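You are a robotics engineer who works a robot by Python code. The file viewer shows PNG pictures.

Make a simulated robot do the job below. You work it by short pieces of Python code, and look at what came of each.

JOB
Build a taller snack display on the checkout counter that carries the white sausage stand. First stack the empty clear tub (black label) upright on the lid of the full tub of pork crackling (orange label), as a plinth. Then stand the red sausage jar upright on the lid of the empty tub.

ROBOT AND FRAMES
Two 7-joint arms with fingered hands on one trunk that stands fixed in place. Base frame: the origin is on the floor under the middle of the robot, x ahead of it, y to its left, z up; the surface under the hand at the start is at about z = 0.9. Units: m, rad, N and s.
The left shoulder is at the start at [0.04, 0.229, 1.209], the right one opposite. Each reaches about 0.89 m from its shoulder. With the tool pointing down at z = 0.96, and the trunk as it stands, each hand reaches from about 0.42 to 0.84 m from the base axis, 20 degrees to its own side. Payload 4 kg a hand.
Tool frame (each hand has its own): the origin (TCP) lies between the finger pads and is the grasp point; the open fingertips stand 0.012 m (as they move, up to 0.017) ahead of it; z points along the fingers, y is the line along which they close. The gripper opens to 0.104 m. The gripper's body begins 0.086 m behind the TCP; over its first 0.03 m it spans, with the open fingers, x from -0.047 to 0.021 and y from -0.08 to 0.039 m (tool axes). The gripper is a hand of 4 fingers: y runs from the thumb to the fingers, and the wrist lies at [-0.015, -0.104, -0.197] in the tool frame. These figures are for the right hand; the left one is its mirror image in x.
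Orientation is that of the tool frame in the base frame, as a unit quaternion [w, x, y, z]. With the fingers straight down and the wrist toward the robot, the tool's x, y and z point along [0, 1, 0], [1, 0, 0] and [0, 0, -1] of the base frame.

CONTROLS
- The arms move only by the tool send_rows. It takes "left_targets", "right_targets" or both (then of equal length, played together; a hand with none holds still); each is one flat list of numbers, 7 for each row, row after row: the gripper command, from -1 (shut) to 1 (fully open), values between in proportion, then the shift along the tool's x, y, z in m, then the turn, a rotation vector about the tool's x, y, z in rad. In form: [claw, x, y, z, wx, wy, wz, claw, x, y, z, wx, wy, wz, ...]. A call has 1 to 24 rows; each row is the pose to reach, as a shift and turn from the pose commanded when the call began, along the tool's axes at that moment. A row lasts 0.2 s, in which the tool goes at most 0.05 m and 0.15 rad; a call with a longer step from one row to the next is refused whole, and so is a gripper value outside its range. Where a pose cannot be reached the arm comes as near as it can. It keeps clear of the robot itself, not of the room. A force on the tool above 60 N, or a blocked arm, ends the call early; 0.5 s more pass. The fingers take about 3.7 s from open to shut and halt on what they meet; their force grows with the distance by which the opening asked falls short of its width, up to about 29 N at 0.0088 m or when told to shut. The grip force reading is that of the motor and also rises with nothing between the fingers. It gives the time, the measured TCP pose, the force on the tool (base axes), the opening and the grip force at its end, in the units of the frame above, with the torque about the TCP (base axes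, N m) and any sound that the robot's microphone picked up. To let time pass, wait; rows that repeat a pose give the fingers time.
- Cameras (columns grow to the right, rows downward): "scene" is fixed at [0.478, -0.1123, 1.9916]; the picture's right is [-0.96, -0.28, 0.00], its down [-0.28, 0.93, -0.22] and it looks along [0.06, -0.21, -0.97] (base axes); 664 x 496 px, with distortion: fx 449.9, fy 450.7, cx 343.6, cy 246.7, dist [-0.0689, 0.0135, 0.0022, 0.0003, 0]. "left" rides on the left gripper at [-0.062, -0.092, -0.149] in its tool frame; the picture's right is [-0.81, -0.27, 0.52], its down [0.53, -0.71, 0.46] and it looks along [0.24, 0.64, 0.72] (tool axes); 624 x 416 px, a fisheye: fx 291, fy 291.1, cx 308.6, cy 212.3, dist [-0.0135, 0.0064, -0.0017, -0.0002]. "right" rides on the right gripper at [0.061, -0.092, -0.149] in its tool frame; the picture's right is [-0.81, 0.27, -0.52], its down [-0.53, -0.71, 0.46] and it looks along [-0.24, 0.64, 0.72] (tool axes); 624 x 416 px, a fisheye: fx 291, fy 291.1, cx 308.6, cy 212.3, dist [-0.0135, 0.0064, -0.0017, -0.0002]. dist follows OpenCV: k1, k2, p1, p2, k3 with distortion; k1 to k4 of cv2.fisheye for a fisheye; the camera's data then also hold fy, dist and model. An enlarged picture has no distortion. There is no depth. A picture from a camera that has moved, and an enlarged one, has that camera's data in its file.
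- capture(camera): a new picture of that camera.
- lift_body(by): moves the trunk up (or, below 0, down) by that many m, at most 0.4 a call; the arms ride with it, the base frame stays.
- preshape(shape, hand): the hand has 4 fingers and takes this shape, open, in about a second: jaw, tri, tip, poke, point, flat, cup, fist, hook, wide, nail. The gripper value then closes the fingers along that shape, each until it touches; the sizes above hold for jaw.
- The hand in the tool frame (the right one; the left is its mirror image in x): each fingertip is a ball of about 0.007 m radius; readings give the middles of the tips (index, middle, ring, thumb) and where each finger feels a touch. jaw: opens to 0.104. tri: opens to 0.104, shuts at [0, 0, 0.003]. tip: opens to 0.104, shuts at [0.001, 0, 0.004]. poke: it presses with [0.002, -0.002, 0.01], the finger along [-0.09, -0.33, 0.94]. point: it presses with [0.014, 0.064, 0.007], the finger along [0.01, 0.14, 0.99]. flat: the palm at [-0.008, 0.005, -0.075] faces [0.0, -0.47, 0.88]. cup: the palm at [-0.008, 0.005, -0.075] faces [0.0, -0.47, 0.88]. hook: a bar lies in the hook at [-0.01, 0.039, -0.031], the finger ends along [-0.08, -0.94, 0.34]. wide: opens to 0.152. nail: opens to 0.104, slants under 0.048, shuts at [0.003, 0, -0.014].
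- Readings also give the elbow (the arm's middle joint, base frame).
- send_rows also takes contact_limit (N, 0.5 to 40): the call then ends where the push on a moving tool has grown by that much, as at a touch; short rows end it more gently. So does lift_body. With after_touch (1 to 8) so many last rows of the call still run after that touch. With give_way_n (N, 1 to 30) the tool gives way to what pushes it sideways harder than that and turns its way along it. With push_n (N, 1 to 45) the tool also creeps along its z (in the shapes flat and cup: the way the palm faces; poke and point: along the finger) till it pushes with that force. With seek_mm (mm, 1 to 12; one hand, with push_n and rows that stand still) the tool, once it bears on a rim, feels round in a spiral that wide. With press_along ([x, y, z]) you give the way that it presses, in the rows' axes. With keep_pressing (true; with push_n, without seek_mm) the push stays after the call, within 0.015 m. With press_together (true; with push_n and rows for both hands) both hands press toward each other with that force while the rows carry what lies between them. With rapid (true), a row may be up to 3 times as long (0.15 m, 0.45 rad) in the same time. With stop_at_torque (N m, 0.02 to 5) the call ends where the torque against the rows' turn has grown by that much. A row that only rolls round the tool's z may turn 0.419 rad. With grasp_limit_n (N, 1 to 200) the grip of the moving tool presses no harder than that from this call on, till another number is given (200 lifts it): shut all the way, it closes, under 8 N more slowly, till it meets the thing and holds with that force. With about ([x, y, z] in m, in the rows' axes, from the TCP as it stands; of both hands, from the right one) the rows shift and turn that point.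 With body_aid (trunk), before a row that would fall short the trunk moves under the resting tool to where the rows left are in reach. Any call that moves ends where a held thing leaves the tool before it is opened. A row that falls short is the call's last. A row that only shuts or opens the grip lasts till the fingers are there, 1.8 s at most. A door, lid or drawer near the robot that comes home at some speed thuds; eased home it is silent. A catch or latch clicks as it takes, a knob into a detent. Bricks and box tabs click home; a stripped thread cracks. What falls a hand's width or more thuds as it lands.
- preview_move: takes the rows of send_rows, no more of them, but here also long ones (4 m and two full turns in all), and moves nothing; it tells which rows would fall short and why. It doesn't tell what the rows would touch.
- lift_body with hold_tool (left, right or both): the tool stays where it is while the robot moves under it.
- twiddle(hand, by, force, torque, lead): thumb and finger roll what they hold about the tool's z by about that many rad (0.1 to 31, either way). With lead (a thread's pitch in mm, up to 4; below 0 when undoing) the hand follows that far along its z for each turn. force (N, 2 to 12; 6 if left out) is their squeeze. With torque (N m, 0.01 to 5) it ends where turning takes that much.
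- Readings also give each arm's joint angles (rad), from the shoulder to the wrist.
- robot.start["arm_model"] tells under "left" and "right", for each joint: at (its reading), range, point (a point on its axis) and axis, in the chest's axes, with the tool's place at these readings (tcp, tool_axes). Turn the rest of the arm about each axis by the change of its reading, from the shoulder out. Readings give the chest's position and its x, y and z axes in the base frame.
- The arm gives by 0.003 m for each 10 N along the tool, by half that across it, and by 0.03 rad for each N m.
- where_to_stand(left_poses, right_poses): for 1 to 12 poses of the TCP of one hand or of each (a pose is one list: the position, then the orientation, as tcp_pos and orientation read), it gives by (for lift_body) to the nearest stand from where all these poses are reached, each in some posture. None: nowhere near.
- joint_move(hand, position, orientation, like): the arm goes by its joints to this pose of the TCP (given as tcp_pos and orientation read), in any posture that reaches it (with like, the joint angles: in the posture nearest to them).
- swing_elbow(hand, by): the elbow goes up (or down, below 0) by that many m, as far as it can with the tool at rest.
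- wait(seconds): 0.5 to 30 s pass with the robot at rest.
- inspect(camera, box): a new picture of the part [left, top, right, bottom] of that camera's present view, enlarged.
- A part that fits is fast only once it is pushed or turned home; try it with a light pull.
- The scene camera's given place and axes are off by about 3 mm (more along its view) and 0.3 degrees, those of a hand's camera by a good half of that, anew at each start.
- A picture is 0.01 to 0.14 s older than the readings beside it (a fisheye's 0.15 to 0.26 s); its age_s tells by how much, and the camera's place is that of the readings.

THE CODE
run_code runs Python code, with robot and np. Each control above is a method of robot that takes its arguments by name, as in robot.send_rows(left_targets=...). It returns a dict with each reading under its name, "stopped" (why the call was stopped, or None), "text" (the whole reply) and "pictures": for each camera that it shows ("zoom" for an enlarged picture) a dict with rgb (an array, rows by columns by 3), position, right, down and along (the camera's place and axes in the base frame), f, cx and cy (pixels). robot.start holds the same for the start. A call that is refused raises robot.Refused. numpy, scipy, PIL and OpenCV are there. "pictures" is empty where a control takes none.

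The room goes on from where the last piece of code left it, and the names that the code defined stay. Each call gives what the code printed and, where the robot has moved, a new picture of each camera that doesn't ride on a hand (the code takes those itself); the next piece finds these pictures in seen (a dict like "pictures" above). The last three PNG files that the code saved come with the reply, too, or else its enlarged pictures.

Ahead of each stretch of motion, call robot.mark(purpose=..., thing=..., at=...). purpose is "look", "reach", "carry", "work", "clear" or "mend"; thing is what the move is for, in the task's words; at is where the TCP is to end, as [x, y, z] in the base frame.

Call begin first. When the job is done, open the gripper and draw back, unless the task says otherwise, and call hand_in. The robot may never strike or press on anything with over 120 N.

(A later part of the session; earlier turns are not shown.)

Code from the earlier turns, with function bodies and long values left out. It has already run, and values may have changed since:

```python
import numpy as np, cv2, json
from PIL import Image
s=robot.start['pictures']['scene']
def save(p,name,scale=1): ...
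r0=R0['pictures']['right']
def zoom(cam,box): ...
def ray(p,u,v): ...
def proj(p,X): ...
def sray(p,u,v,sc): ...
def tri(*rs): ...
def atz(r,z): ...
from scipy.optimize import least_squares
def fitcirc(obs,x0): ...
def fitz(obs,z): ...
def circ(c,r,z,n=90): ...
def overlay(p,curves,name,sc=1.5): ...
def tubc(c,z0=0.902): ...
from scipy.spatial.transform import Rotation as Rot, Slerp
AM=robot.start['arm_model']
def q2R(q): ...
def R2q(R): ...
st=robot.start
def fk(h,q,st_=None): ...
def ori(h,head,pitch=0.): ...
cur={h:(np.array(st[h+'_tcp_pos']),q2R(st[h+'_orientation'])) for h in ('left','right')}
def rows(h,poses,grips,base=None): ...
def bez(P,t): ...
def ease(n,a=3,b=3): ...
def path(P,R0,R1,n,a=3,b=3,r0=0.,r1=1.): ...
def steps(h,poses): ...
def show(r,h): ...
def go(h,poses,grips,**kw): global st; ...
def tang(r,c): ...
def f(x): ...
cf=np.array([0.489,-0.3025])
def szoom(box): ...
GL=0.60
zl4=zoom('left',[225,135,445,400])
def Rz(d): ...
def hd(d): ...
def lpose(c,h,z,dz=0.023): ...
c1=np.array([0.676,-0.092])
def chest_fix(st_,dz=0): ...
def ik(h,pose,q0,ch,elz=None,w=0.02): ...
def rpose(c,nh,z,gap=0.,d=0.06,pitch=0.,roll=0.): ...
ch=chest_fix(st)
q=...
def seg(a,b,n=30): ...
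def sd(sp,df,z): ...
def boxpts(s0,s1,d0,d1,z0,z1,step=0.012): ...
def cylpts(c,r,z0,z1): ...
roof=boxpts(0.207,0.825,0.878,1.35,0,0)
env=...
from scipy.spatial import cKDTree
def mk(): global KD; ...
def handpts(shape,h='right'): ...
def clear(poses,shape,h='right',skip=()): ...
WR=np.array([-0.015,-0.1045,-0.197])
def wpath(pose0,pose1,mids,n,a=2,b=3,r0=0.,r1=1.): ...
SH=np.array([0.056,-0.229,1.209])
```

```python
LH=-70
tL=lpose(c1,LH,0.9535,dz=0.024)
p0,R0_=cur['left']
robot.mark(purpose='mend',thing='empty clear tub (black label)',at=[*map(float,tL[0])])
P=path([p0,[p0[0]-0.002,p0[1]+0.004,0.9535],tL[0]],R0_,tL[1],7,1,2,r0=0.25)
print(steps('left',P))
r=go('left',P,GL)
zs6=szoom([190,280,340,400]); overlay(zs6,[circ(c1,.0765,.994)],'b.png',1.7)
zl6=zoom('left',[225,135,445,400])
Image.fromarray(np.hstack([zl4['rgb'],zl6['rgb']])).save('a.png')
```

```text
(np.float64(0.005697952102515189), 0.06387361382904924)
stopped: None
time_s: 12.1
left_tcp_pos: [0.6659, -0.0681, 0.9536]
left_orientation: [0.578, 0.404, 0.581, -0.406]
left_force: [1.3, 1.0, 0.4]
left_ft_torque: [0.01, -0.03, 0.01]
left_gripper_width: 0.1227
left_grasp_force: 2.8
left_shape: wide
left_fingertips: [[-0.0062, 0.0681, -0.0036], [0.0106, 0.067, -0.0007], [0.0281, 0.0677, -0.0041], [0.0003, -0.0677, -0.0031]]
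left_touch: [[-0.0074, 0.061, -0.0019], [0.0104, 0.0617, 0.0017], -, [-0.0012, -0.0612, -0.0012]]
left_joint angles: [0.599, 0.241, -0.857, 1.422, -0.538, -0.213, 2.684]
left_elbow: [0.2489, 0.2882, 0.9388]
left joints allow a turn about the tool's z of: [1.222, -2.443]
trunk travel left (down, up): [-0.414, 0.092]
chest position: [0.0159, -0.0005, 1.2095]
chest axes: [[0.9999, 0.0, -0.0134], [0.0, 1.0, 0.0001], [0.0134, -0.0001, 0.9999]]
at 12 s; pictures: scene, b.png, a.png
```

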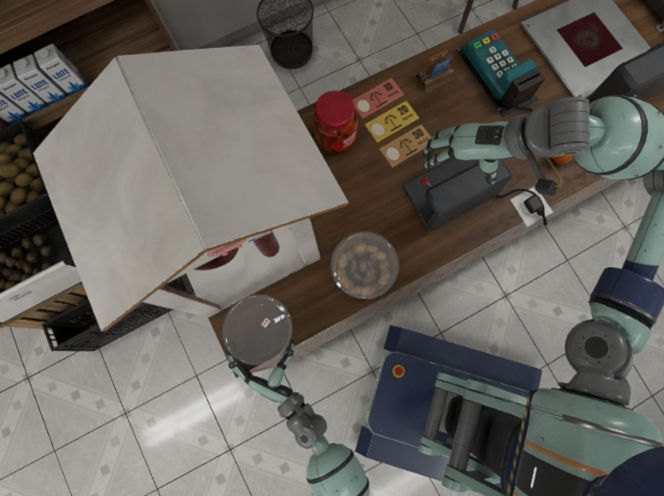

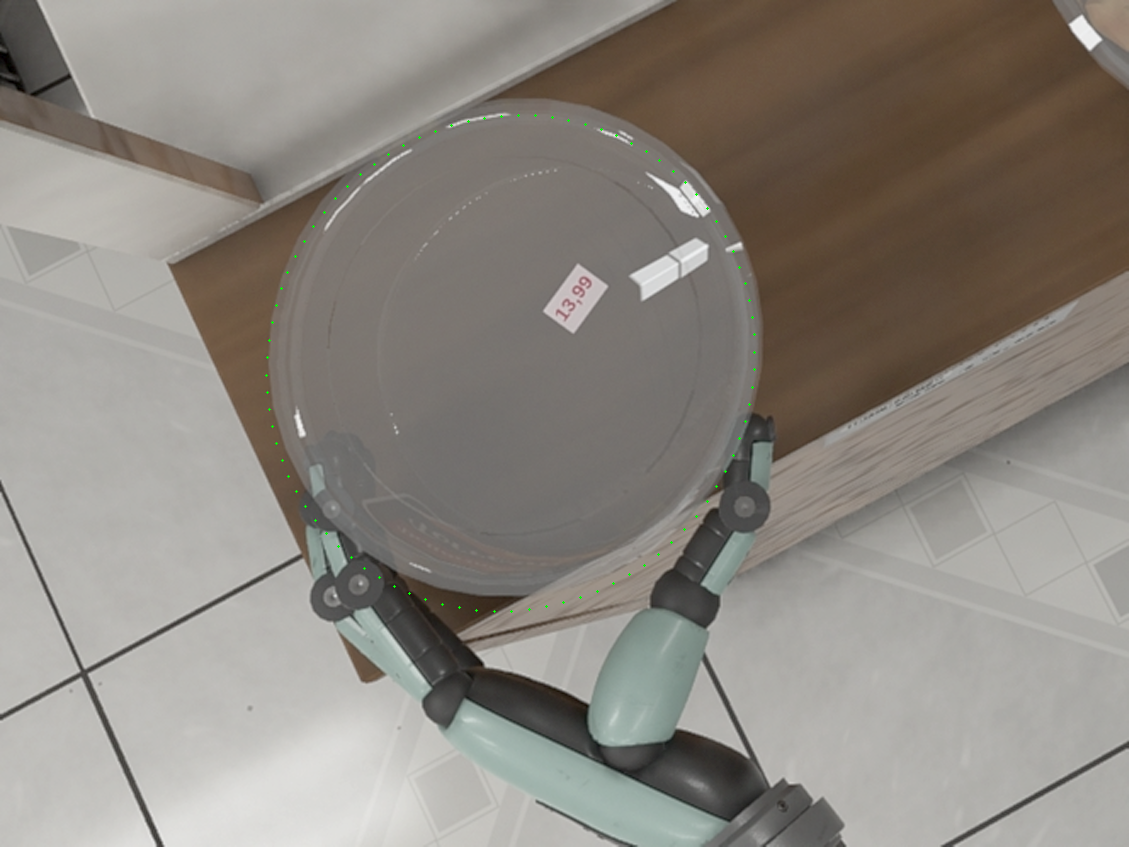

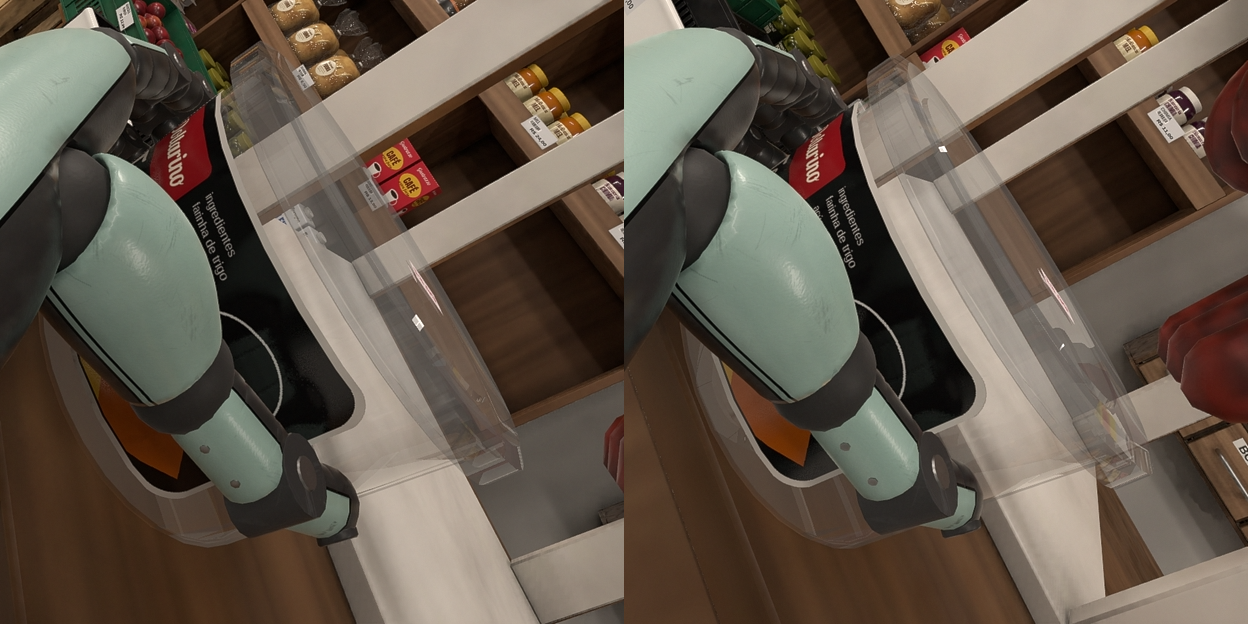

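```python
c,e=fitz([(zs6,1.7,[(270,350),(763,340),(520,98),(510,596),(345,172),(690,165)])],0.993); print(c,e)
c2=c[:2].copy()
pm=np.array(st['left_tcp_pos']);Rm=q2R(st['left_orientation']); print('tool',Rm.T@(np.array([*c2,.954])-pm))
NH=70; PT=8
robot.mark(purpose='reach',thing='empty clear tub (black label)',at=[*map(float,rpose(c2,NH,.963,d=.045,pitch=PT)[0])])
r=robot.preshape(shape='flat',hand='right'); st=r; print(r['text'])
zs7=szoom([360,90,600,240]); 
pr=np.array(st['right_tcp_pos']);Rr=q2R(st['right_orientation'])
overlay(zs7,[handpts('flat')[:,:3]@Rr.T+pr],'a.png',1.7)
r1=robot.capture(camera='right')['pictures']['right']; save(r1,'b.png',2)
nT=np.array([0,-.47,.88]);nT/=np.linalg.norm(nT); fT=np.array([0,nT[2],-nT[1]])
print([(t[0],round(np.dot(t,fT),4),round(np.dot(t,nT),4)) for t in st['right_fingertips']])
```

```text
[ 0.6763 -0.0971  0.0773] 0.0005243881816795332
tool [-0.0005 -0.0003  0.0308]
time_s: 13.0
left_tcp_pos: [0.6656, -0.0681, 0.9535]
left_orientation: [0.578, 0.405, 0.581, -0.406]
left_force: [0.1, -0.8, 0.9]
left_ft_torque: [0.01, -0.01, 0.0]
left_gripper_width: 0.1229
left_grasp_force: 2.8
left_shape: wide
left_fingertips: [[-0.0065, 0.0673, -0.0029], [0.0106, 0.067, -0.0007], [0.0281, 0.0677, -0.0041], [-0.0004, -0.0664, -0.003]]
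left_touch: [[-0.006, 0.0619, -0.0022], [0.0113, 0.0618, 0.0011], -, [-0.0005, -0.0613, -0.0021]]
left_joint angles: [0.599, 0.241, -0.857, 1.422, -0.538, -0.213, 2.684]
left_elbow: [0.2489, 0.2882, 0.9388]
right_tcp_pos: [0.3725, -0.468, 1.2383]
right_orientation: [-0.005, 0.71, 0.705, 0.002]
right_force: [0.2, -0.4, 0.0]
right_ft_torque: [-0.02, -0.02, 0.07]
right_gripper_width: 0.0002
right_grasp_force: 0.0
right_shape: flat
right_fingertips: [[0.0114, 0.0931, -0.0197], [-0.0103, 0.1024, -0.0166], [-0.032, 0.0949, -0.0215], [0.049, 0.0517, -0.0456]]
right_joint angles: [0.981, 1.841, -0.353, 2.025, 1.799, -1.445, 0.361]
right_elbow: [-0.0133, -0.5625, 1.2799]
trunk travel left (down, up): [-0.414, 0.092]
chest position: [0.0157, -0.0004, 1.2095]
chest axes: [[0.9999, 0.0, -0.0133], [0.0, 1.0, 0.0], [0.0133, 0.0, 0.9999]]
[(0.0114, np.float64(0.0728), np.float64(-0.0612)), (-0.0103, np.float64(0.0825), np.float64(-0.0629)), (-0.032, np.float64(0.0736), np.float64(-0.0637)), (0.049, np.float64(0.0241), np.float64(-0.0646))]
at 13 s; pictures: scene, a.png, b.png
```

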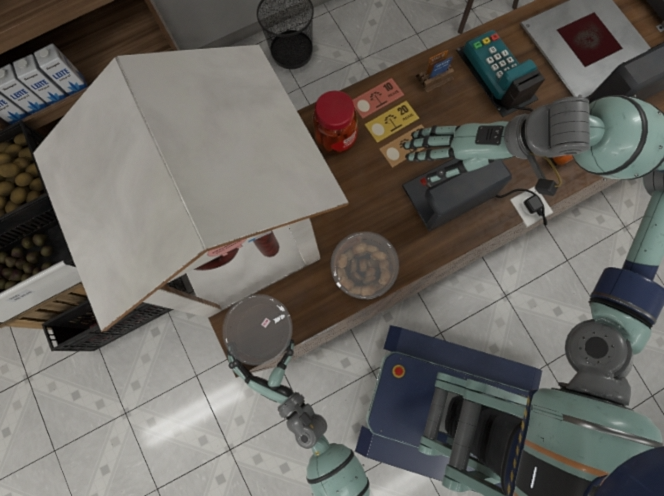

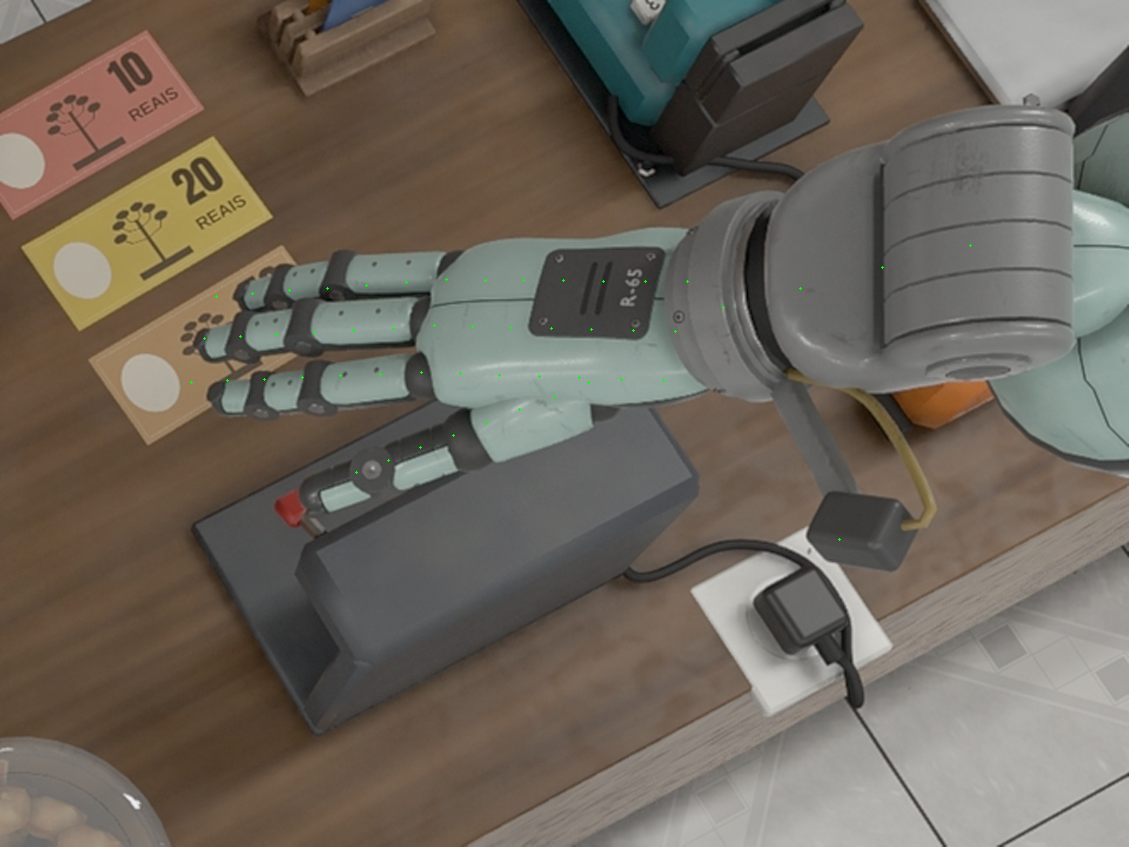

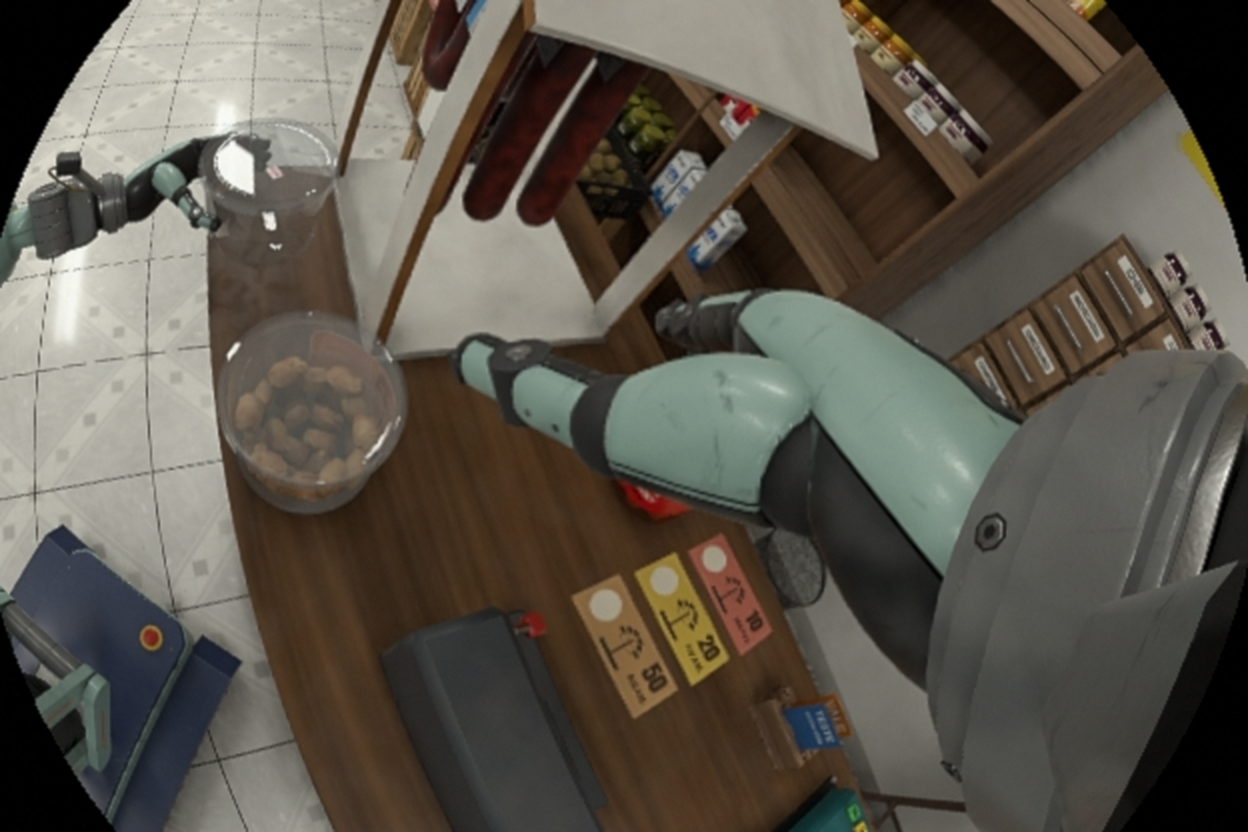

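```python
for nm,a_,b_ in (('thumb tip',(316,497),(474,360)),('thumb ip cap',(371,468),(519,351)),('thumb mcp',(470,445),(605,425))):
    X,e=tri(sray(zs7,*a_,1.7),sray(r1,*b_,2)); t=Rr.T@(X-pr); print(nm,t[0].round(4),(t@fT).round(4),(t@nT).round(4),e)
_hp=handpts
def handpts(shape,h='right'):
    if shape!='flat': return _hp(shape,h)
    S=[]
    for x,tip in ((0.006,[0.0114,0.0931,-0.0197]),(-0.011,[-0.0103,0.1024,-0.0166]),(-0.029,[-0.032,0.0949,-0.0215])):
        for p in seg([x,-0.045,-0.115],[x,0.022,-0.08],7): S.append([*p,0.017])
        for p in seg([x,0.029,-0.076],tip,10): S.append([*p,0.008])
    for p in seg([0.03,0.0,-0.07],[0.049,0.0517,-0.0456],8): S.append([*p,0.009])
    for p in seg([0.01,-0.025,-0.095],[0.03,0.0,-0.07],4): S.append([*p,0.014])
    for p in seg([-0.015,-0.055,-0.13],[-0.015,-0.104,-0.197],4): S.append([*p,0.038])
    S.append([0.068,-0.098,-0.157,0.022])
    return np.array(S)
env['empty']=np.vstack([cylpts(c2,.077,.986,.998),cylpts(c2,.069,.9,.98)])
HL=handpts('wide','left'); env['lefthand']=HL[:,:3]@Rm.T+pm; mk()
tgt=rpose(c2,NH,.963,gap=.024,d=.05,pitch=PT,roll=0); w1=tgt[0]+tgt[1]@WR; print(w1)
for mids,r0_,r1_ in (([[0.27,-0.25,1.43],[0.36,-0.13,1.33],w1+[-0.04,-0.005,0.07]],0.1,0.9),([[0.27,-0.27,1.42],[0.36,-0.12,1.36],w1+[-0.035,-0.01,0.08]],0.15,0.85),([[0.27,-0.27,1.42],[0.36,-0.12,1.36],w1+[-0.05,0.01,0.04]],0.15,0.85)):
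    Pr=wpath(cur['right'],tgt,mids,23,2,4,r0=r0_,r1=r1_)
    print(steps('right',Pr),min(np.linalg.norm(p+R@WR-SH) for p,R in Pr),clear(Pr,'flat'))
    print(robot.preview_move(right_targets=rows('right',Pr,1))['text'])
q=np.array(st['right_joint angles'])
for pose in Pr:
    q,e,pts=ik('right',pose,q,chest_fix(st),w=0.01); print(q.round(2),round(e,3),pts[3].round(3),pts[5].round(3))
```

```text
thumb tip 0.051 0.0335 -0.022 [0.0187, 0.0187]
thumb ip cap 0.043 0.0106 -0.039 [0.0156, 0.0156]
thumb mcp 0.0233 -0.0209 -0.041 [0.0073, 0.0073]
[ 0.4048 -0.1564  0.9808]
(np.float64(0.046550607281633564), 0.1079315702039641) 0.28710069698594537 {'roof': (0.046, 4), 'empty': (0.006, 20), 'saus': (0.058, 18), 'full': (0.039, 20), 'standbase': (0.032, 22), 'counter': (0.018, 22), 'cfront': (0.03, 22), 'lefthand': (0.07, 22)}
every row is in reach
right fingertips at the last pose, as now bent (base frame): [[0.67, -0.185, 0.974], [0.676, -0.189, 0.952], [0.665, -0.184, 0.931], [0.629, -0.173, 1.018]]
(np.float64(0.04825123209233695), 0.12335036594738745) 0.2912378144121911 {'roof': (0.054, 5), 'saus': (0.055, 18), 'empty': (0.006, 20), 'full': (0.038, 20), 'standbase': (0.032, 22), 'counter': (0.018, 22), 'cfront': (0.03, 22), 'lefthand': (0.07, 22)}
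every row is in reach
right fingertips at the last pose, as now bent (base frame): [[0.67, -0.185, 0.974], [0.676, -0.189, 0.952], [0.665, -0.184, 0.931], [0.629, -0.173, 1.018]]
(np.float64(0.048284459377404616), 0.12335036594738745) 0.28587312857902003 {'roof': (0.055, 5), 'empty': (0.003, 20), 'saus': (0.067, 18), 'full': (0.039, 22), 'standbase': (0.032, 22), 'counter': (0.018, 22), 'cfront': (0.03, 22), 'lefthand': (0.07, 22)}
every row is in reach
right fingertips at the last pose, as now bent (base frame): [[0.67, -0.185, 0.974], [0.676, -0.189, 0.952], [0.665, -0.184, 0.931], [0.629, -0.173, 1.018]]
[ 0.96  1.82 -0.32  2.05  1.79 -1.45  0.4 ] 0.0 [ 0.01  -0.565  1.278] [ 0.269 -0.473  1.435]
[ 0.91  1.79 -0.24  2.11  1.76 -1.48  0.48] 0.0 [ 0.021 -0.567  1.275] [ 0.27  -0.451  1.433]
[ 0.71  1.81 -0.05  2.18  1.77 -1.44  0.59] 0.0 [ 0.028 -0.565  1.29 ] [ 0.272 -0.418  1.428]
[ 0.51  1.89  0.1   2.24  1.79 -1.33  0.69] 0.0 [ 0.029 -0.555  1.322] [ 0.276 -0.385  1.422]
[ 0.35  1.97  0.21  2.29  1.8  -1.17  0.89] 0.0 [ 0.036 -0.544  1.352] [ 0.281 -0.353  1.414]
[ 0.22  2.06  0.3   2.33  1.77 -1.01  1.12] 0.0 [ 0.049 -0.529  1.382] [ 0.288 -0.322  1.403]
[ 0.1   2.15  0.37  2.37  1.68 -0.87  1.38] 0.0 [ 0.067 -0.512  1.408] [ 0.295 -0.293  1.388]
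[-0.03  2.22  0.44  2.4   1.52 -0.76  1.69] 0.0 [ 0.092 -0.495  1.427] [ 0.303 -0.266  1.37 ]
[-0.18  2.27  0.54  2.42  1.29 -0.73  2.04] 0.0 [ 0.125 -0.484  1.433] [ 0.311 -0.241  1.348]
[-0.35  2.29  0.65  2.43  1.05 -0.78  2.35] 0.0 [ 0.163 -0.476  1.427] [ 0.319 -0.22   1.324]
[-0.52  2.32  0.74  2.44  0.84 -0.86  2.62] 0.0 [ 0.2   -0.468  1.413] [ 0.327 -0.202  1.296]
[-0.68  2.34  0.81  2.43  0.64 -0.95  2.84] 0.0 [ 0.235 -0.46   1.394] [ 0.334 -0.187  1.267]
[-0.88  2.34  0.92  2.42  0.49 -1.07  2.97] 0.0 [ 0.267 -0.459  1.357] [ 0.341 -0.176  1.237]
[-1.12  2.3   1.1   2.39  0.38 -1.17  2.97] 0.015 [ 0.288 -0.468  1.303] [ 0.35  -0.17   1.214]
[-1.12  2.27  1.11  2.34  0.4  -1.11  2.97] 0.078 [ 0.281 -0.475  1.3  ] [ 0.365 -0.18   1.218]
[-1.12  2.24  1.11  2.3   0.42 -1.05  2.97] 0.136 [ 0.273 -0.484  1.296] [ 0.378 -0.194  1.221]
[-1.12  2.19  1.11  2.27  0.44 -0.98  2.97] 0.19 [ 0.262 -0.494  1.291] [ 0.389 -0.212  1.222]
[-1.12  2.13  1.1   2.24  0.47 -0.91  2.97] 0.247 [ 0.248 -0.507  1.284] [ 0.398 -0.235  1.221]
[-1.12  2.14  1.04  2.21  0.46 -0.86  2.97] 0.281 [ 0.25  -0.506  1.283] [ 0.408 -0.242  1.206]
[-1.12  2.15  1.    2.17  0.46 -0.81  2.97] 0.309 [ 0.253 -0.503  1.283] [ 0.417 -0.247  1.194]
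[-1.12  2.17  0.97  2.14  0.47 -0.78  2.97] 0.332 [ 0.256 -0.5    1.284] [ 0.426 -0.251  1.187]
[-1.12  2.18  0.95  2.11  0.48 -0.75  2.97] 0.347 [ 0.261 -0.497  1.286] [ 0.434 -0.253  1.182]
[-1.12  2.2   0.94  2.09  0.48 -0.74  2.97] 0.355 [ 0.263 -0.494  1.287] [ 0.439 -0.253  1.181]
at 13 s; pictures: scene
```

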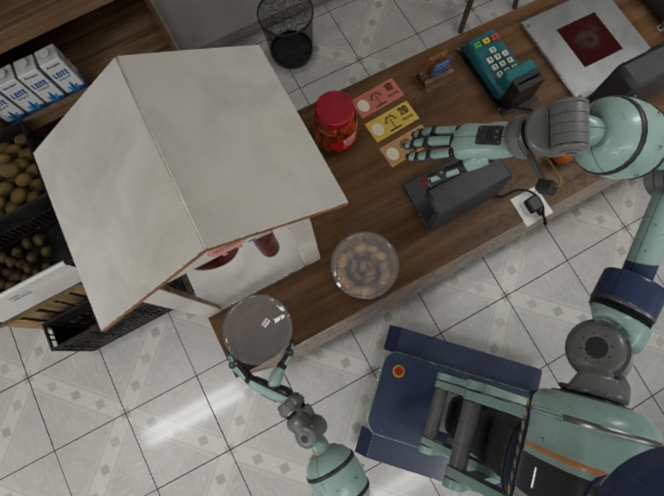

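```python
tgt=rpose(c2,NH,1.055,gap=.032,d=.07,pitch=PT+4); w1=tgt[0]+tgt[1]@WR; print(w1)
Pr=wpath(cur['right'],tgt,[[0.27,-0.27,1.42],[0.355,-0.125,1.36]],19,2,2,r0=0.15,r1=1.0)
print(steps('right',Pr),min(np.linalg.norm(p+R@WR-SH) for p,R in Pr),clear(Pr,'flat'))
t=robot.preview_move(right_targets=rows('right',Pr,1))['text']; print(t)
cl=clear(Pr,'flat')
if t.startswith('every') and steps('right',Pr)[0]<0.05 and min(v[0] for v in cl.values())>0.02:
    r=go('right',Pr,1)
    print(r['left_tcp_pos'],r['left_grasp_force'])
```

```text
[ 0.3854 -0.1579  1.0933]
(np.float64(0.04718377616422086), 0.11953672900309621) 0.2997869196634588 {'roof': (0.052, 4), 'saus': (0.057, 18), 'empty': (0.025, 18)}
every row is in reach
right fingertips at the last pose, as now bent (base frame): [[0.649, -0.186, 1.068], [0.653, -0.19, 1.045], [0.641, -0.185, 1.026], [0.611, -0.176, 1.115]]
stopped: None
time_s: 18.6
right_tcp_pos: [0.6023, -0.1045, 1.0728]
right_orientation: [-0.301, 0.711, 0.201, 0.603]
right_force: [-0.6, 0.9, 0.5]
right_ft_torque: [-0.02, -0.02, 0.03]
right_gripper_width: 0.0002
right_grasp_force: 0.0
right_shape: flat
right_fingertips: [[0.0114, 0.0931, -0.0197], [-0.0111, 0.1062, -0.0187], [-0.0327, 0.097, -0.0237], [0.04, 0.0569, -0.0466]]
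right_joint angles: [0.571, 0.593, -0.759, 2.199, -0.19, -1.176, 2.611]
right_elbow: [0.2189, -0.4058, 0.9706]
right joints allow a turn about the tool's z of: [1.745, -4.363]
trunk travel left (down, up): [-0.414, 0.092]
chest position: [0.0161, -0.0004, 1.2086]
chest axes: [[0.9999, 0.0, -0.0136], [0.0, 1.0, 0.0], [0.0136, 0.0, 0.9999]]
[0.6657, -0.0681, 0.9533] 1.4
at 19 s; pictures: scene
```

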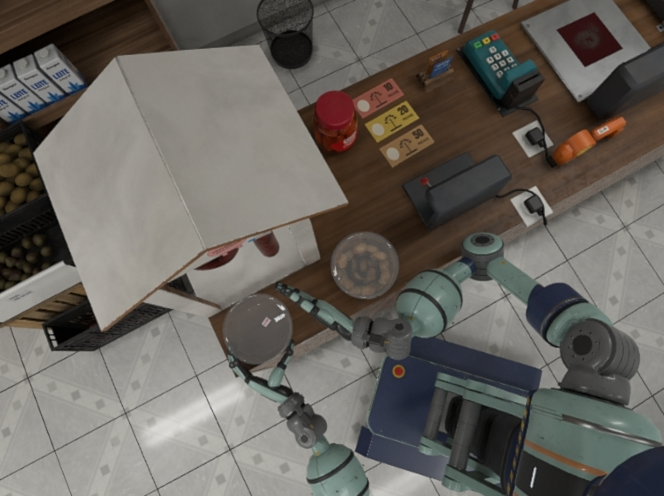

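```python
print(cur['right'][0],st['right_tcp_pos'])
zs8=szoom([330,200,560,372]); save(zs8,'a.png',1.7)
zs9=szoom([210,265,370,385]); overlay(zs9,[circ(c2,.0765,.994)],'b.png',1.7)
qn=np.array(st['right_joint angles']); print(fk('right',qn,chest_fix(st))[2])
def edge(p): 
    dh=(0.681-(p[0]-p[1]))/1.414; return round(float(np.hypot(max(dh,0),max(p[2]-.903,0))),3)
for dz in (0,0.05,0.09):
  for nm,pose in (('pre',rpose(c2,NH,.963,gap=.028,d=.05,pitch=PT)),('mid',rpose((c2+cf)/2+[-.012,.012],NH,1.08,d=.05,pitch=PT)),('place',rpose(cf,NH,1.057,d=.05,pitch=PT))):
    out=[]
    for elz in (0.9,0.93,0.96,1.0):
        q,e,pts=ik('right',pose,qn,chest_fix(st,dz),elz=elz+dz,w=0.003)
        out.append((round(float(pts[3][2]),2),edge(pts[3]),round(float(q[6]),2),round(float(e),3)))
    print(dz,nm,out)
  D=np.array([0,0,dz]); sh=lambda P:[(p-D,R) for p,R in P]
  Rp=[cur['right'],rpose(c2,NH,.963,gap=.028,d=.05,pitch=PT),rpose(c2,NH,.963,d=.05,pitch=PT),rpose(c2+[-.015,.015],NH,1.03,d=.05,pitch=PT),rpose((c2+cf)/2+[-.012,.012],NH,1.08,d=.05,pitch=PT),rpose(cf,NH,1.075,d=.05,pitch=PT),rpose(cf,NH,1.057,d=.05,pitch=PT)]
  Lp=[cur['left']]*3+[lpose(c2+[-.015,.015],LH,1.021),lpose((c2+cf)/2+[-.012,.012],LH,1.071),lpose(cf,LH,1.066),lpose(cf,LH,1.048)]
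  print(robot.preview_move(left_targets=rows('left',sh(Lp),GL),right_targets=rows('right',sh(Rp),1))['text'].split('\n')[0])
```

```text
[ 0.601  -0.1038  1.0696] [0.6023, -0.1045, 1.0728]
[[ 0.056  -0.1583  1.2087]
 [ 0.056  -0.2293  1.2087]
 [ 0.1013 -0.2871  1.1359]
 [ 0.232  -0.4044  0.9679]
 [ 0.2983 -0.3282  0.998 ]
 [ 0.3851 -0.1587  1.0967]
 [ 0.439  -0.1535  1.0864]]
0 pre [(0.9, 0.123, 2.53, 0.0), (0.93, 0.08, 2.76, 0.0), (0.96, 0.07, 2.93, 0.0), (0.97, 0.072, 2.97, 0.001)]
0 mid [(0.9, 0.136, 2.16, 0.0), (0.93, 0.098, 2.37, 0.0), (0.96, 0.084, 2.54, 0.0), (1.0, 0.101, 2.73, 0.0)]
0 place [(0.9, 0.251, 1.57, 0.047), (0.93, 0.224, 1.84, 0.047), (0.96, 0.205, 2.11, 0.047), (1.0, 0.191, 2.47, 0.047)]
right hand would fall short: row 6, 7 (row 6: joint 4 at its end (1 is at the shoulder); short by 0.089 m and 0.0 rad; the last pose is in reach with the trunk moved by 0.05 m; with body_aid the robot looks for a place from which the rows are in reach)
0.05 pre [(0.95, 0.133, 2.74, 0.0), (0.98, 0.108, 2.96, 0.0), (0.98, 0.108, 2.97, 0.001), (0.98, 0.108, 2.97, 0.002)]
0.05 mid [(0.95, 0.162, 2.27, 0.0), (0.98, 0.133, 2.5, 0.0), (1.01, 0.129, 2.68, 0.0), (1.05, 0.151, 2.88, 0.0)]
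0.05 place [(0.95, 0.298, 1.52, 0.0), (0.98, 0.268, 1.88, 0.0), (1.01, 0.248, 2.23, 0.0), (1.05, 0.234, 2.65, 0.0)]
every row is in reach
0.09 pre [(0.99, 0.152, 2.93, 0.0), (1.0, 0.147, 2.97, 0.001), (1.0, 0.147, 2.97, 0.001), (1.0, 0.146, 2.97, 0.002)]
0.09 mid [(0.99, 0.189, 2.36, 0.0), (1.02, 0.166, 2.62, 0.0), (1.05, 0.167, 2.81, 0.0), (1.08, 0.184, 2.97, 0.0)]
0.09 place [(0.99, 0.326, 1.38, 0.0), (1.02, 0.295, 1.88, 0.0), (1.05, 0.275, 2.37, 0.0), (1.09, 0.261, 2.87, 0.0)]
every row is in reach
at 19 s; pictures: scene, a.png, b.png
```

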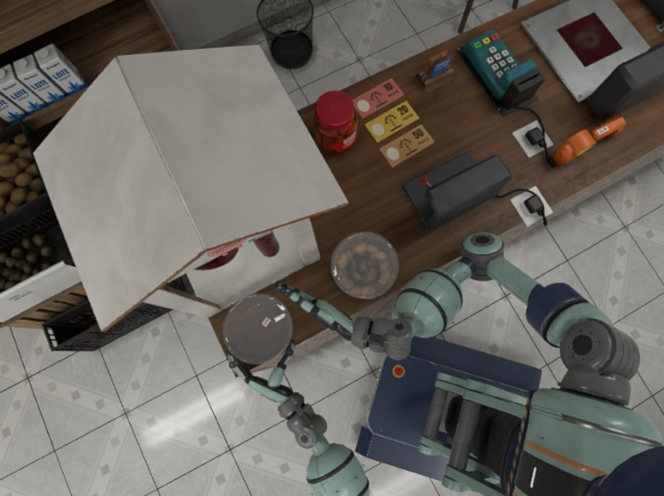

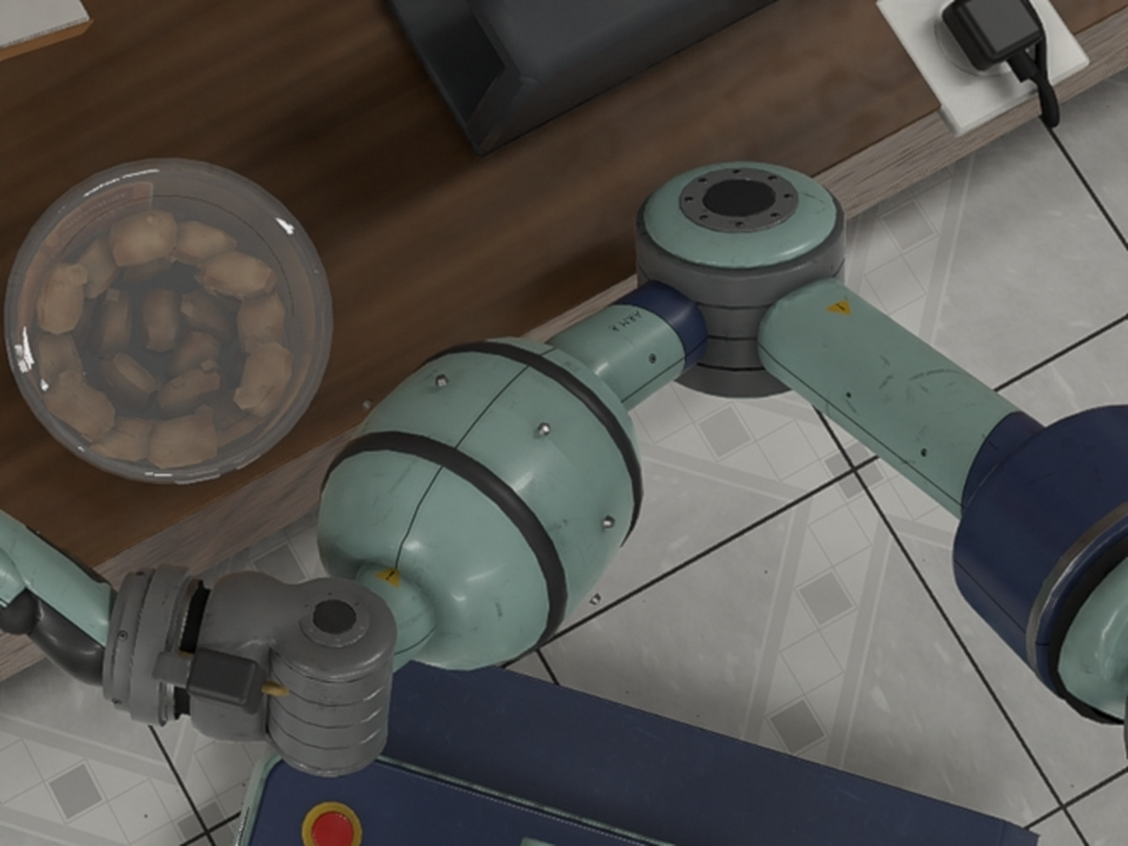

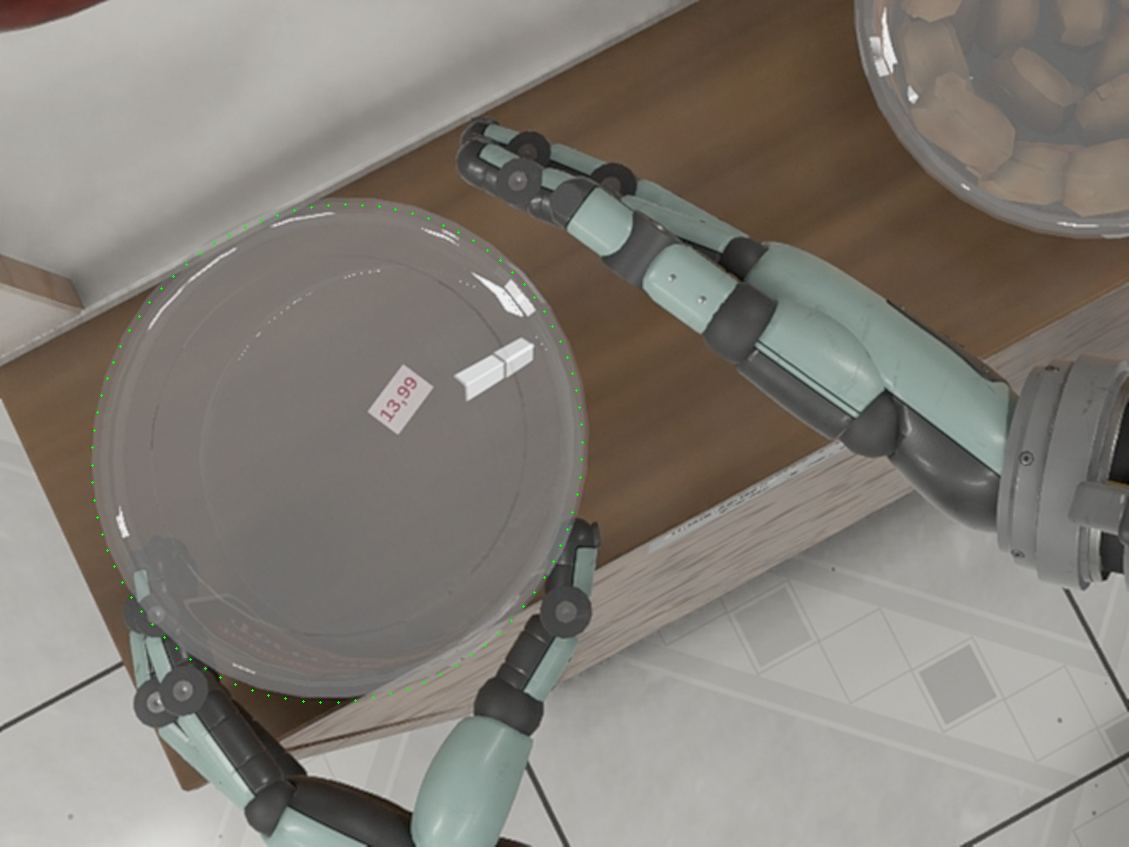

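```python
ql=np.array(st['left_joint angles'])
for dz in (0.05,0.07,0.085):
  for nm,pose in (('pick',cur['left']),('up',lpose(c2+[-.015,.015],LH,1.021)),('place',lpose(cf,LH,1.048))):
    out=[]
    for elz in (0.88,0.9,0.93):
        q,e,pts=ik('left',pose,ql,chest_fix(st,dz),elz=elz+dz,w=0.003)
        out.append((pts[3].round(2).tolist(),q[4:].round(2).tolist(),round(float(e),3)))
    print(dz,nm,out)
  for pt in (8,12):
    q,e,pts=ik('right',rpose(c2,NH,.963,gap=0.0,d=.05,pitch=pt),qn,chest_fix(st,dz),elz=.91+dz,w=0.003); print('  R',pt,q.round(2),e.round(3),pts[3])
```

```text
0.05 pick [([0.23, 0.25, 0.96], [-0.33, -0.02, 2.26], 0.0), ([0.23, 0.25, 0.96], [-0.5, -0.02, 2.44], 0.0), ([0.24, 0.25, 0.97], [-1.0, -0.04, 2.97], 0.0)]
0.05 up [([0.2, 0.22, 0.95], [0.61, -0.32, 1.13], 0.0), ([0.22, 0.26, 0.96], [0.26, -0.25, 1.66], 0.0), ([0.25, 0.3, 0.98], [-0.33, -0.25, 2.45], 0.0)]
0.05 place [([0.14, 0.12, 0.94], [-0.8, -0.54, 2.32], 0.0), ([0.19, 0.15, 0.95], [-0.83, -0.68, 2.55], 0.0), ([0.25, 0.17, 0.98], [-0.78, -0.87, 2.81], 0.0)]
  R 8 [ 0.35  0.42 -0.77  1.78 -0.69 -0.76  2.84] 0.0 [ 0.1821 -0.3502  0.9601]
  R 12 [ 0.35  0.41 -0.74  1.82 -0.55 -0.8   2.74] 0.0 [ 0.1837 -0.3485  0.9602]
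0.07 pick [([0.22, 0.22, 0.97], [-1.19, 0.11, 2.97], 0.0), ([0.22, 0.23, 0.98], [-0.87, 0.07, 2.71], 0.0), ([0.23, 0.24, 0.98], [-0.24, 0.05, 2.14], 0.0)]
0.07 up [([0.2, 0.23, 0.97], [0.66, -0.25, 1.12], 0.0), ([0.22, 0.26, 0.98], [0.15, -0.18, 1.79], 0.0), ([0.25, 0.3, 1.0], [-0.53, -0.22, 2.66], 0.0)]
0.07 place [([0.14, 0.12, 0.96], [-0.88, -0.5, 2.41], 0.0), ([0.19, 0.15, 0.97], [-0.89, -0.67, 2.66], 0.0), ([0.25, 0.18, 1.0], [-0.83, -0.86, 2.89], 0.0)]
  R 8 [ 0.35  0.42 -0.81  1.73 -0.75 -0.74  2.93] 0.0 [ 0.1816 -0.3506  0.9801]
  R 12 [ 0.35  0.42 -0.78  1.77 -0.61 -0.77  2.82] 0.0 [ 0.1825 -0.3497  0.9801]
0.085 pick [([0.21, 0.19, 0.99], [-1.25, 0.21, 2.89], 0.0), ([0.22, 0.22, 0.99], [-0.82, 0.13, 2.59], 0.0), ([0.23, 0.24, 1.0], [0.12, 0.09, 1.79], 0.0)]
0.085 up [([0.21, 0.23, 0.98], [0.67, -0.19, 1.14], 0.0), ([0.22, 0.26, 0.99], [0.02, -0.14, 1.94], 0.0), ([0.25, 0.3, 1.01], [-0.72, -0.2, 2.86], 0.0)]
0.085 place [([0.14, 0.12, 0.97], [-0.95, -0.47, 2.48], 0.0), ([0.19, 0.16, 0.98], [-0.94, -0.67, 2.74], 0.0), ([0.25, 0.18, 1.01], [-0.87, -0.86, 2.96], 0.0)]
  R 8 [ 0.33  0.41 -0.8   1.69 -0.81 -0.71  2.97] 0.0 [ 0.1774 -0.3458  0.9915]
  R 12 [ 0.35  0.42 -0.8   1.73 -0.66 -0.75  2.89] 0.0 [ 0.1821 -0.35    0.9951]
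at 19 s; pictures: none, as the robot has not moved
```

```python
c,e=fitz([(zs9,1.7,[(93,455),(588,440),(345,197),(335,697),(165,275),(515,268)])],0.993); print(c,e); c2=c[:2].copy()
def rwall(z): return 0.0685+(z-0.946)*0.0875
FT=np.array(st['right_fingertips'])
for roll in (0,8,11):
  for pt in (10,14):
    pose=rpose(c2,NH,.961,gap=0.012,d=.052,pitch=pt,roll=roll)
    X=FT@pose[1].T+pose[0]; rad=np.hypot(*(X[:,:2]-c2).T)
    out=[]
    for elz in (.9,.92,.94):
        q,e,pts=ik('right',pose,qn,chest_fix(st),elz=elz,w=0.003); out.append((round(float(q[6]),2),edge(pts[3])))
    print(roll,pt,'gap',(rad-rwall(X[:,2])-.007).round(4),'z',X[:,2].round(3),'ang',np.degrees(np.arctan2(*(X[:,:2]-c2).T[::-1])).round(0),out,pts[5])
```

```text
[ 0.6764 -0.099   0.0772] 0.0008037133255659884
0 10 gap [-0.0009  0.0089  0.0066  0.001 ] z [0.969 0.944 0.925 1.005] ang [ -93.  -89.  -98. -122.] [(2.51, 0.123), (2.67, 0.091), (2.8, 0.072)] [ 0.4078 -0.1468  0.9874]
0 14 gap [-0.0006  0.0086  0.0062  0.0003] z [0.967 0.942 0.924 1.006] ang [ -93.  -90. -100. -120.] [(2.43, 0.123), (2.6, 0.091), (2.73, 0.072)] [ 0.41   -0.1476  1.0038]
8 10 gap [0.0001 0.0067 0.0017 0.0069] z [0.97  0.945 0.926 1.004] ang [ -93.  -88.  -97. -121.] [(2.7, 0.123), (2.86, 0.091), (2.97, 0.075)] [ 0.4067 -0.1497  0.9794]
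8 14 gap [0.0002 0.0061 0.0011 0.0065] z [0.968 0.943 0.925 1.005] ang [ -93.  -89.  -99. -119.] [(2.6, 0.123), (2.77, 0.091), (2.91, 0.072)] [ 0.4082 -0.1527  0.9956]
11 10 gap [ 0.0005  0.0059 -0.0002  0.0092] z [0.97  0.945 0.926 1.004] ang [ -93.  -88.  -97. -121.] [(2.78, 0.123), (2.94, 0.091), (2.97, 0.085)] [ 0.4064 -0.1506  0.9765]
11 14 gap [ 0.0005  0.0052 -0.0008  0.0088] z [0.968 0.943 0.925 1.005] ang [ -93.  -89.  -99. -119.] [(2.67, 0.123), (2.84, 0.091), (2.97, 0.073)] [ 0.4076 -0.1543  0.9924]
at 19 s; pictures: none, as the robot has not moved
```

```python
RP=lambda c,z,gap,d=.049: rpose(c,NH,z,gap=gap,d=d,pitch=14,roll=9)
r=robot.swing_elbow(hand='right',by=-0.05); st=r; show(r,'right')
tgt=RP(c2,.962,.022,.051)
p0,R0_=cur['right']
Pr=path([p0,RP(c2,1.0,.042,.06)[0],RP(c2,.962,.04,.056)[0],tgt[0]],R0_,tgt[1],9,1,3,r1=0.7)
print(steps('right',Pr),clear(Pr,'flat'))
t=robot.preview_move(right_targets=rows('right',Pr,1))['text']; print(t)
if t.startswith('every') and np.linalg.norm(np.array(st['right_tcp_pos'])-p0)<0.006:
    r=go('right',Pr,1); print(r['left_tcp_pos'],r['left_grasp_force'])
zs10=szoom([210,265,370,385]); overlay(zs10,[circ(c2,.0765,.994)],'b.png',1.7)
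r2=robot.capture(camera='right')['pictures']['right']; save(r2,'a.png',2)
```

```text
stopped: None
time_s: 19.8
right_tcp_pos: [0.6025, -0.1043, 1.0728]
right_orientation: [-0.301, 0.711, 0.201, 0.603]
right_force: [0.2, -0.2, 0.4]
right_ft_torque: [-0.02, -0.01, 0.02]
right_gripper_width: 0.0002
right_grasp_force: 0.0
right_shape: flat
right_fingertips: [[0.0114, 0.0931, -0.0197], [-0.0111, 0.1062, -0.0187], [-0.0327, 0.097, -0.0237], [0.04, 0.0569, -0.0466]]
right_joint angles: [0.408, 0.403, -0.538, 2.197, -0.188, -1.126, 2.337]
right_elbow: [0.1933, -0.3508, 0.9229]
trunk travel left (down, up): [-0.414, 0.092]
chest position: [0.0162, -0.0006, 1.2094]
chest axes: [[0.9999, 0.0, -0.0136], [0.0, 1.0, 0.0002], [0.0136, -0.0002, 0.9999]]
(np.float64(0.013512338354164202), 0.032837473021146965) {'saus': (0.053, 3), 'full': (0.026, 5), 'empty': (0.006, 8), 'postR': (0.067, 4), 'standbase': (0.035, 8), 'counter': (0.016, 8), 'cfront': (0.039, 8), 'lefthand': (0.068, 8)}
every row is in reach
right fingertips at the last pose, as now bent (base frame): [[0.67, -0.185, 0.972], [0.675, -0.189, 0.947], [0.662, -0.181, 0.928], [0.631, -0.185, 1.009]]
stopped: None
time_s: 22.1
right_tcp_pos: [0.6222, -0.104, 0.9862]
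right_orientation: [-0.356, 0.677, 0.157, 0.625]
right_force: [0.9, -0.3, 1.0]
right_ft_torque: [0.01, -0.01, 0.0]
right_gripper_width: 0.0002
right_grasp_force: 0.0
right_shape: flat
right_fingertips: [[0.0114, 0.0931, -0.0197], [-0.0111, 0.1062, -0.0187], [-0.0327, 0.097, -0.0237], [0.04, 0.0569, -0.0466]]
right_joint angles: [0.236, 0.316, -0.476, 1.976, -0.332, -0.749, 2.503]
right_elbow: [0.1454, -0.322, 0.8925]
right joints allow a turn about the tool's z of: [2.443, -0.524]
trunk travel left (down, up): [-0.414, 0.092]
chest position: [0.016, -0.0005, 1.2086]
chest axes: [[0.9999, 0.0, -0.0135], [0.0, 1.0, 0.0001], [0.0135, -0.0001, 0.9999]]
[0.6657, -0.0681, 0.9534] 0.2
at 22 s; pictures: scene, b.png, a.png
```

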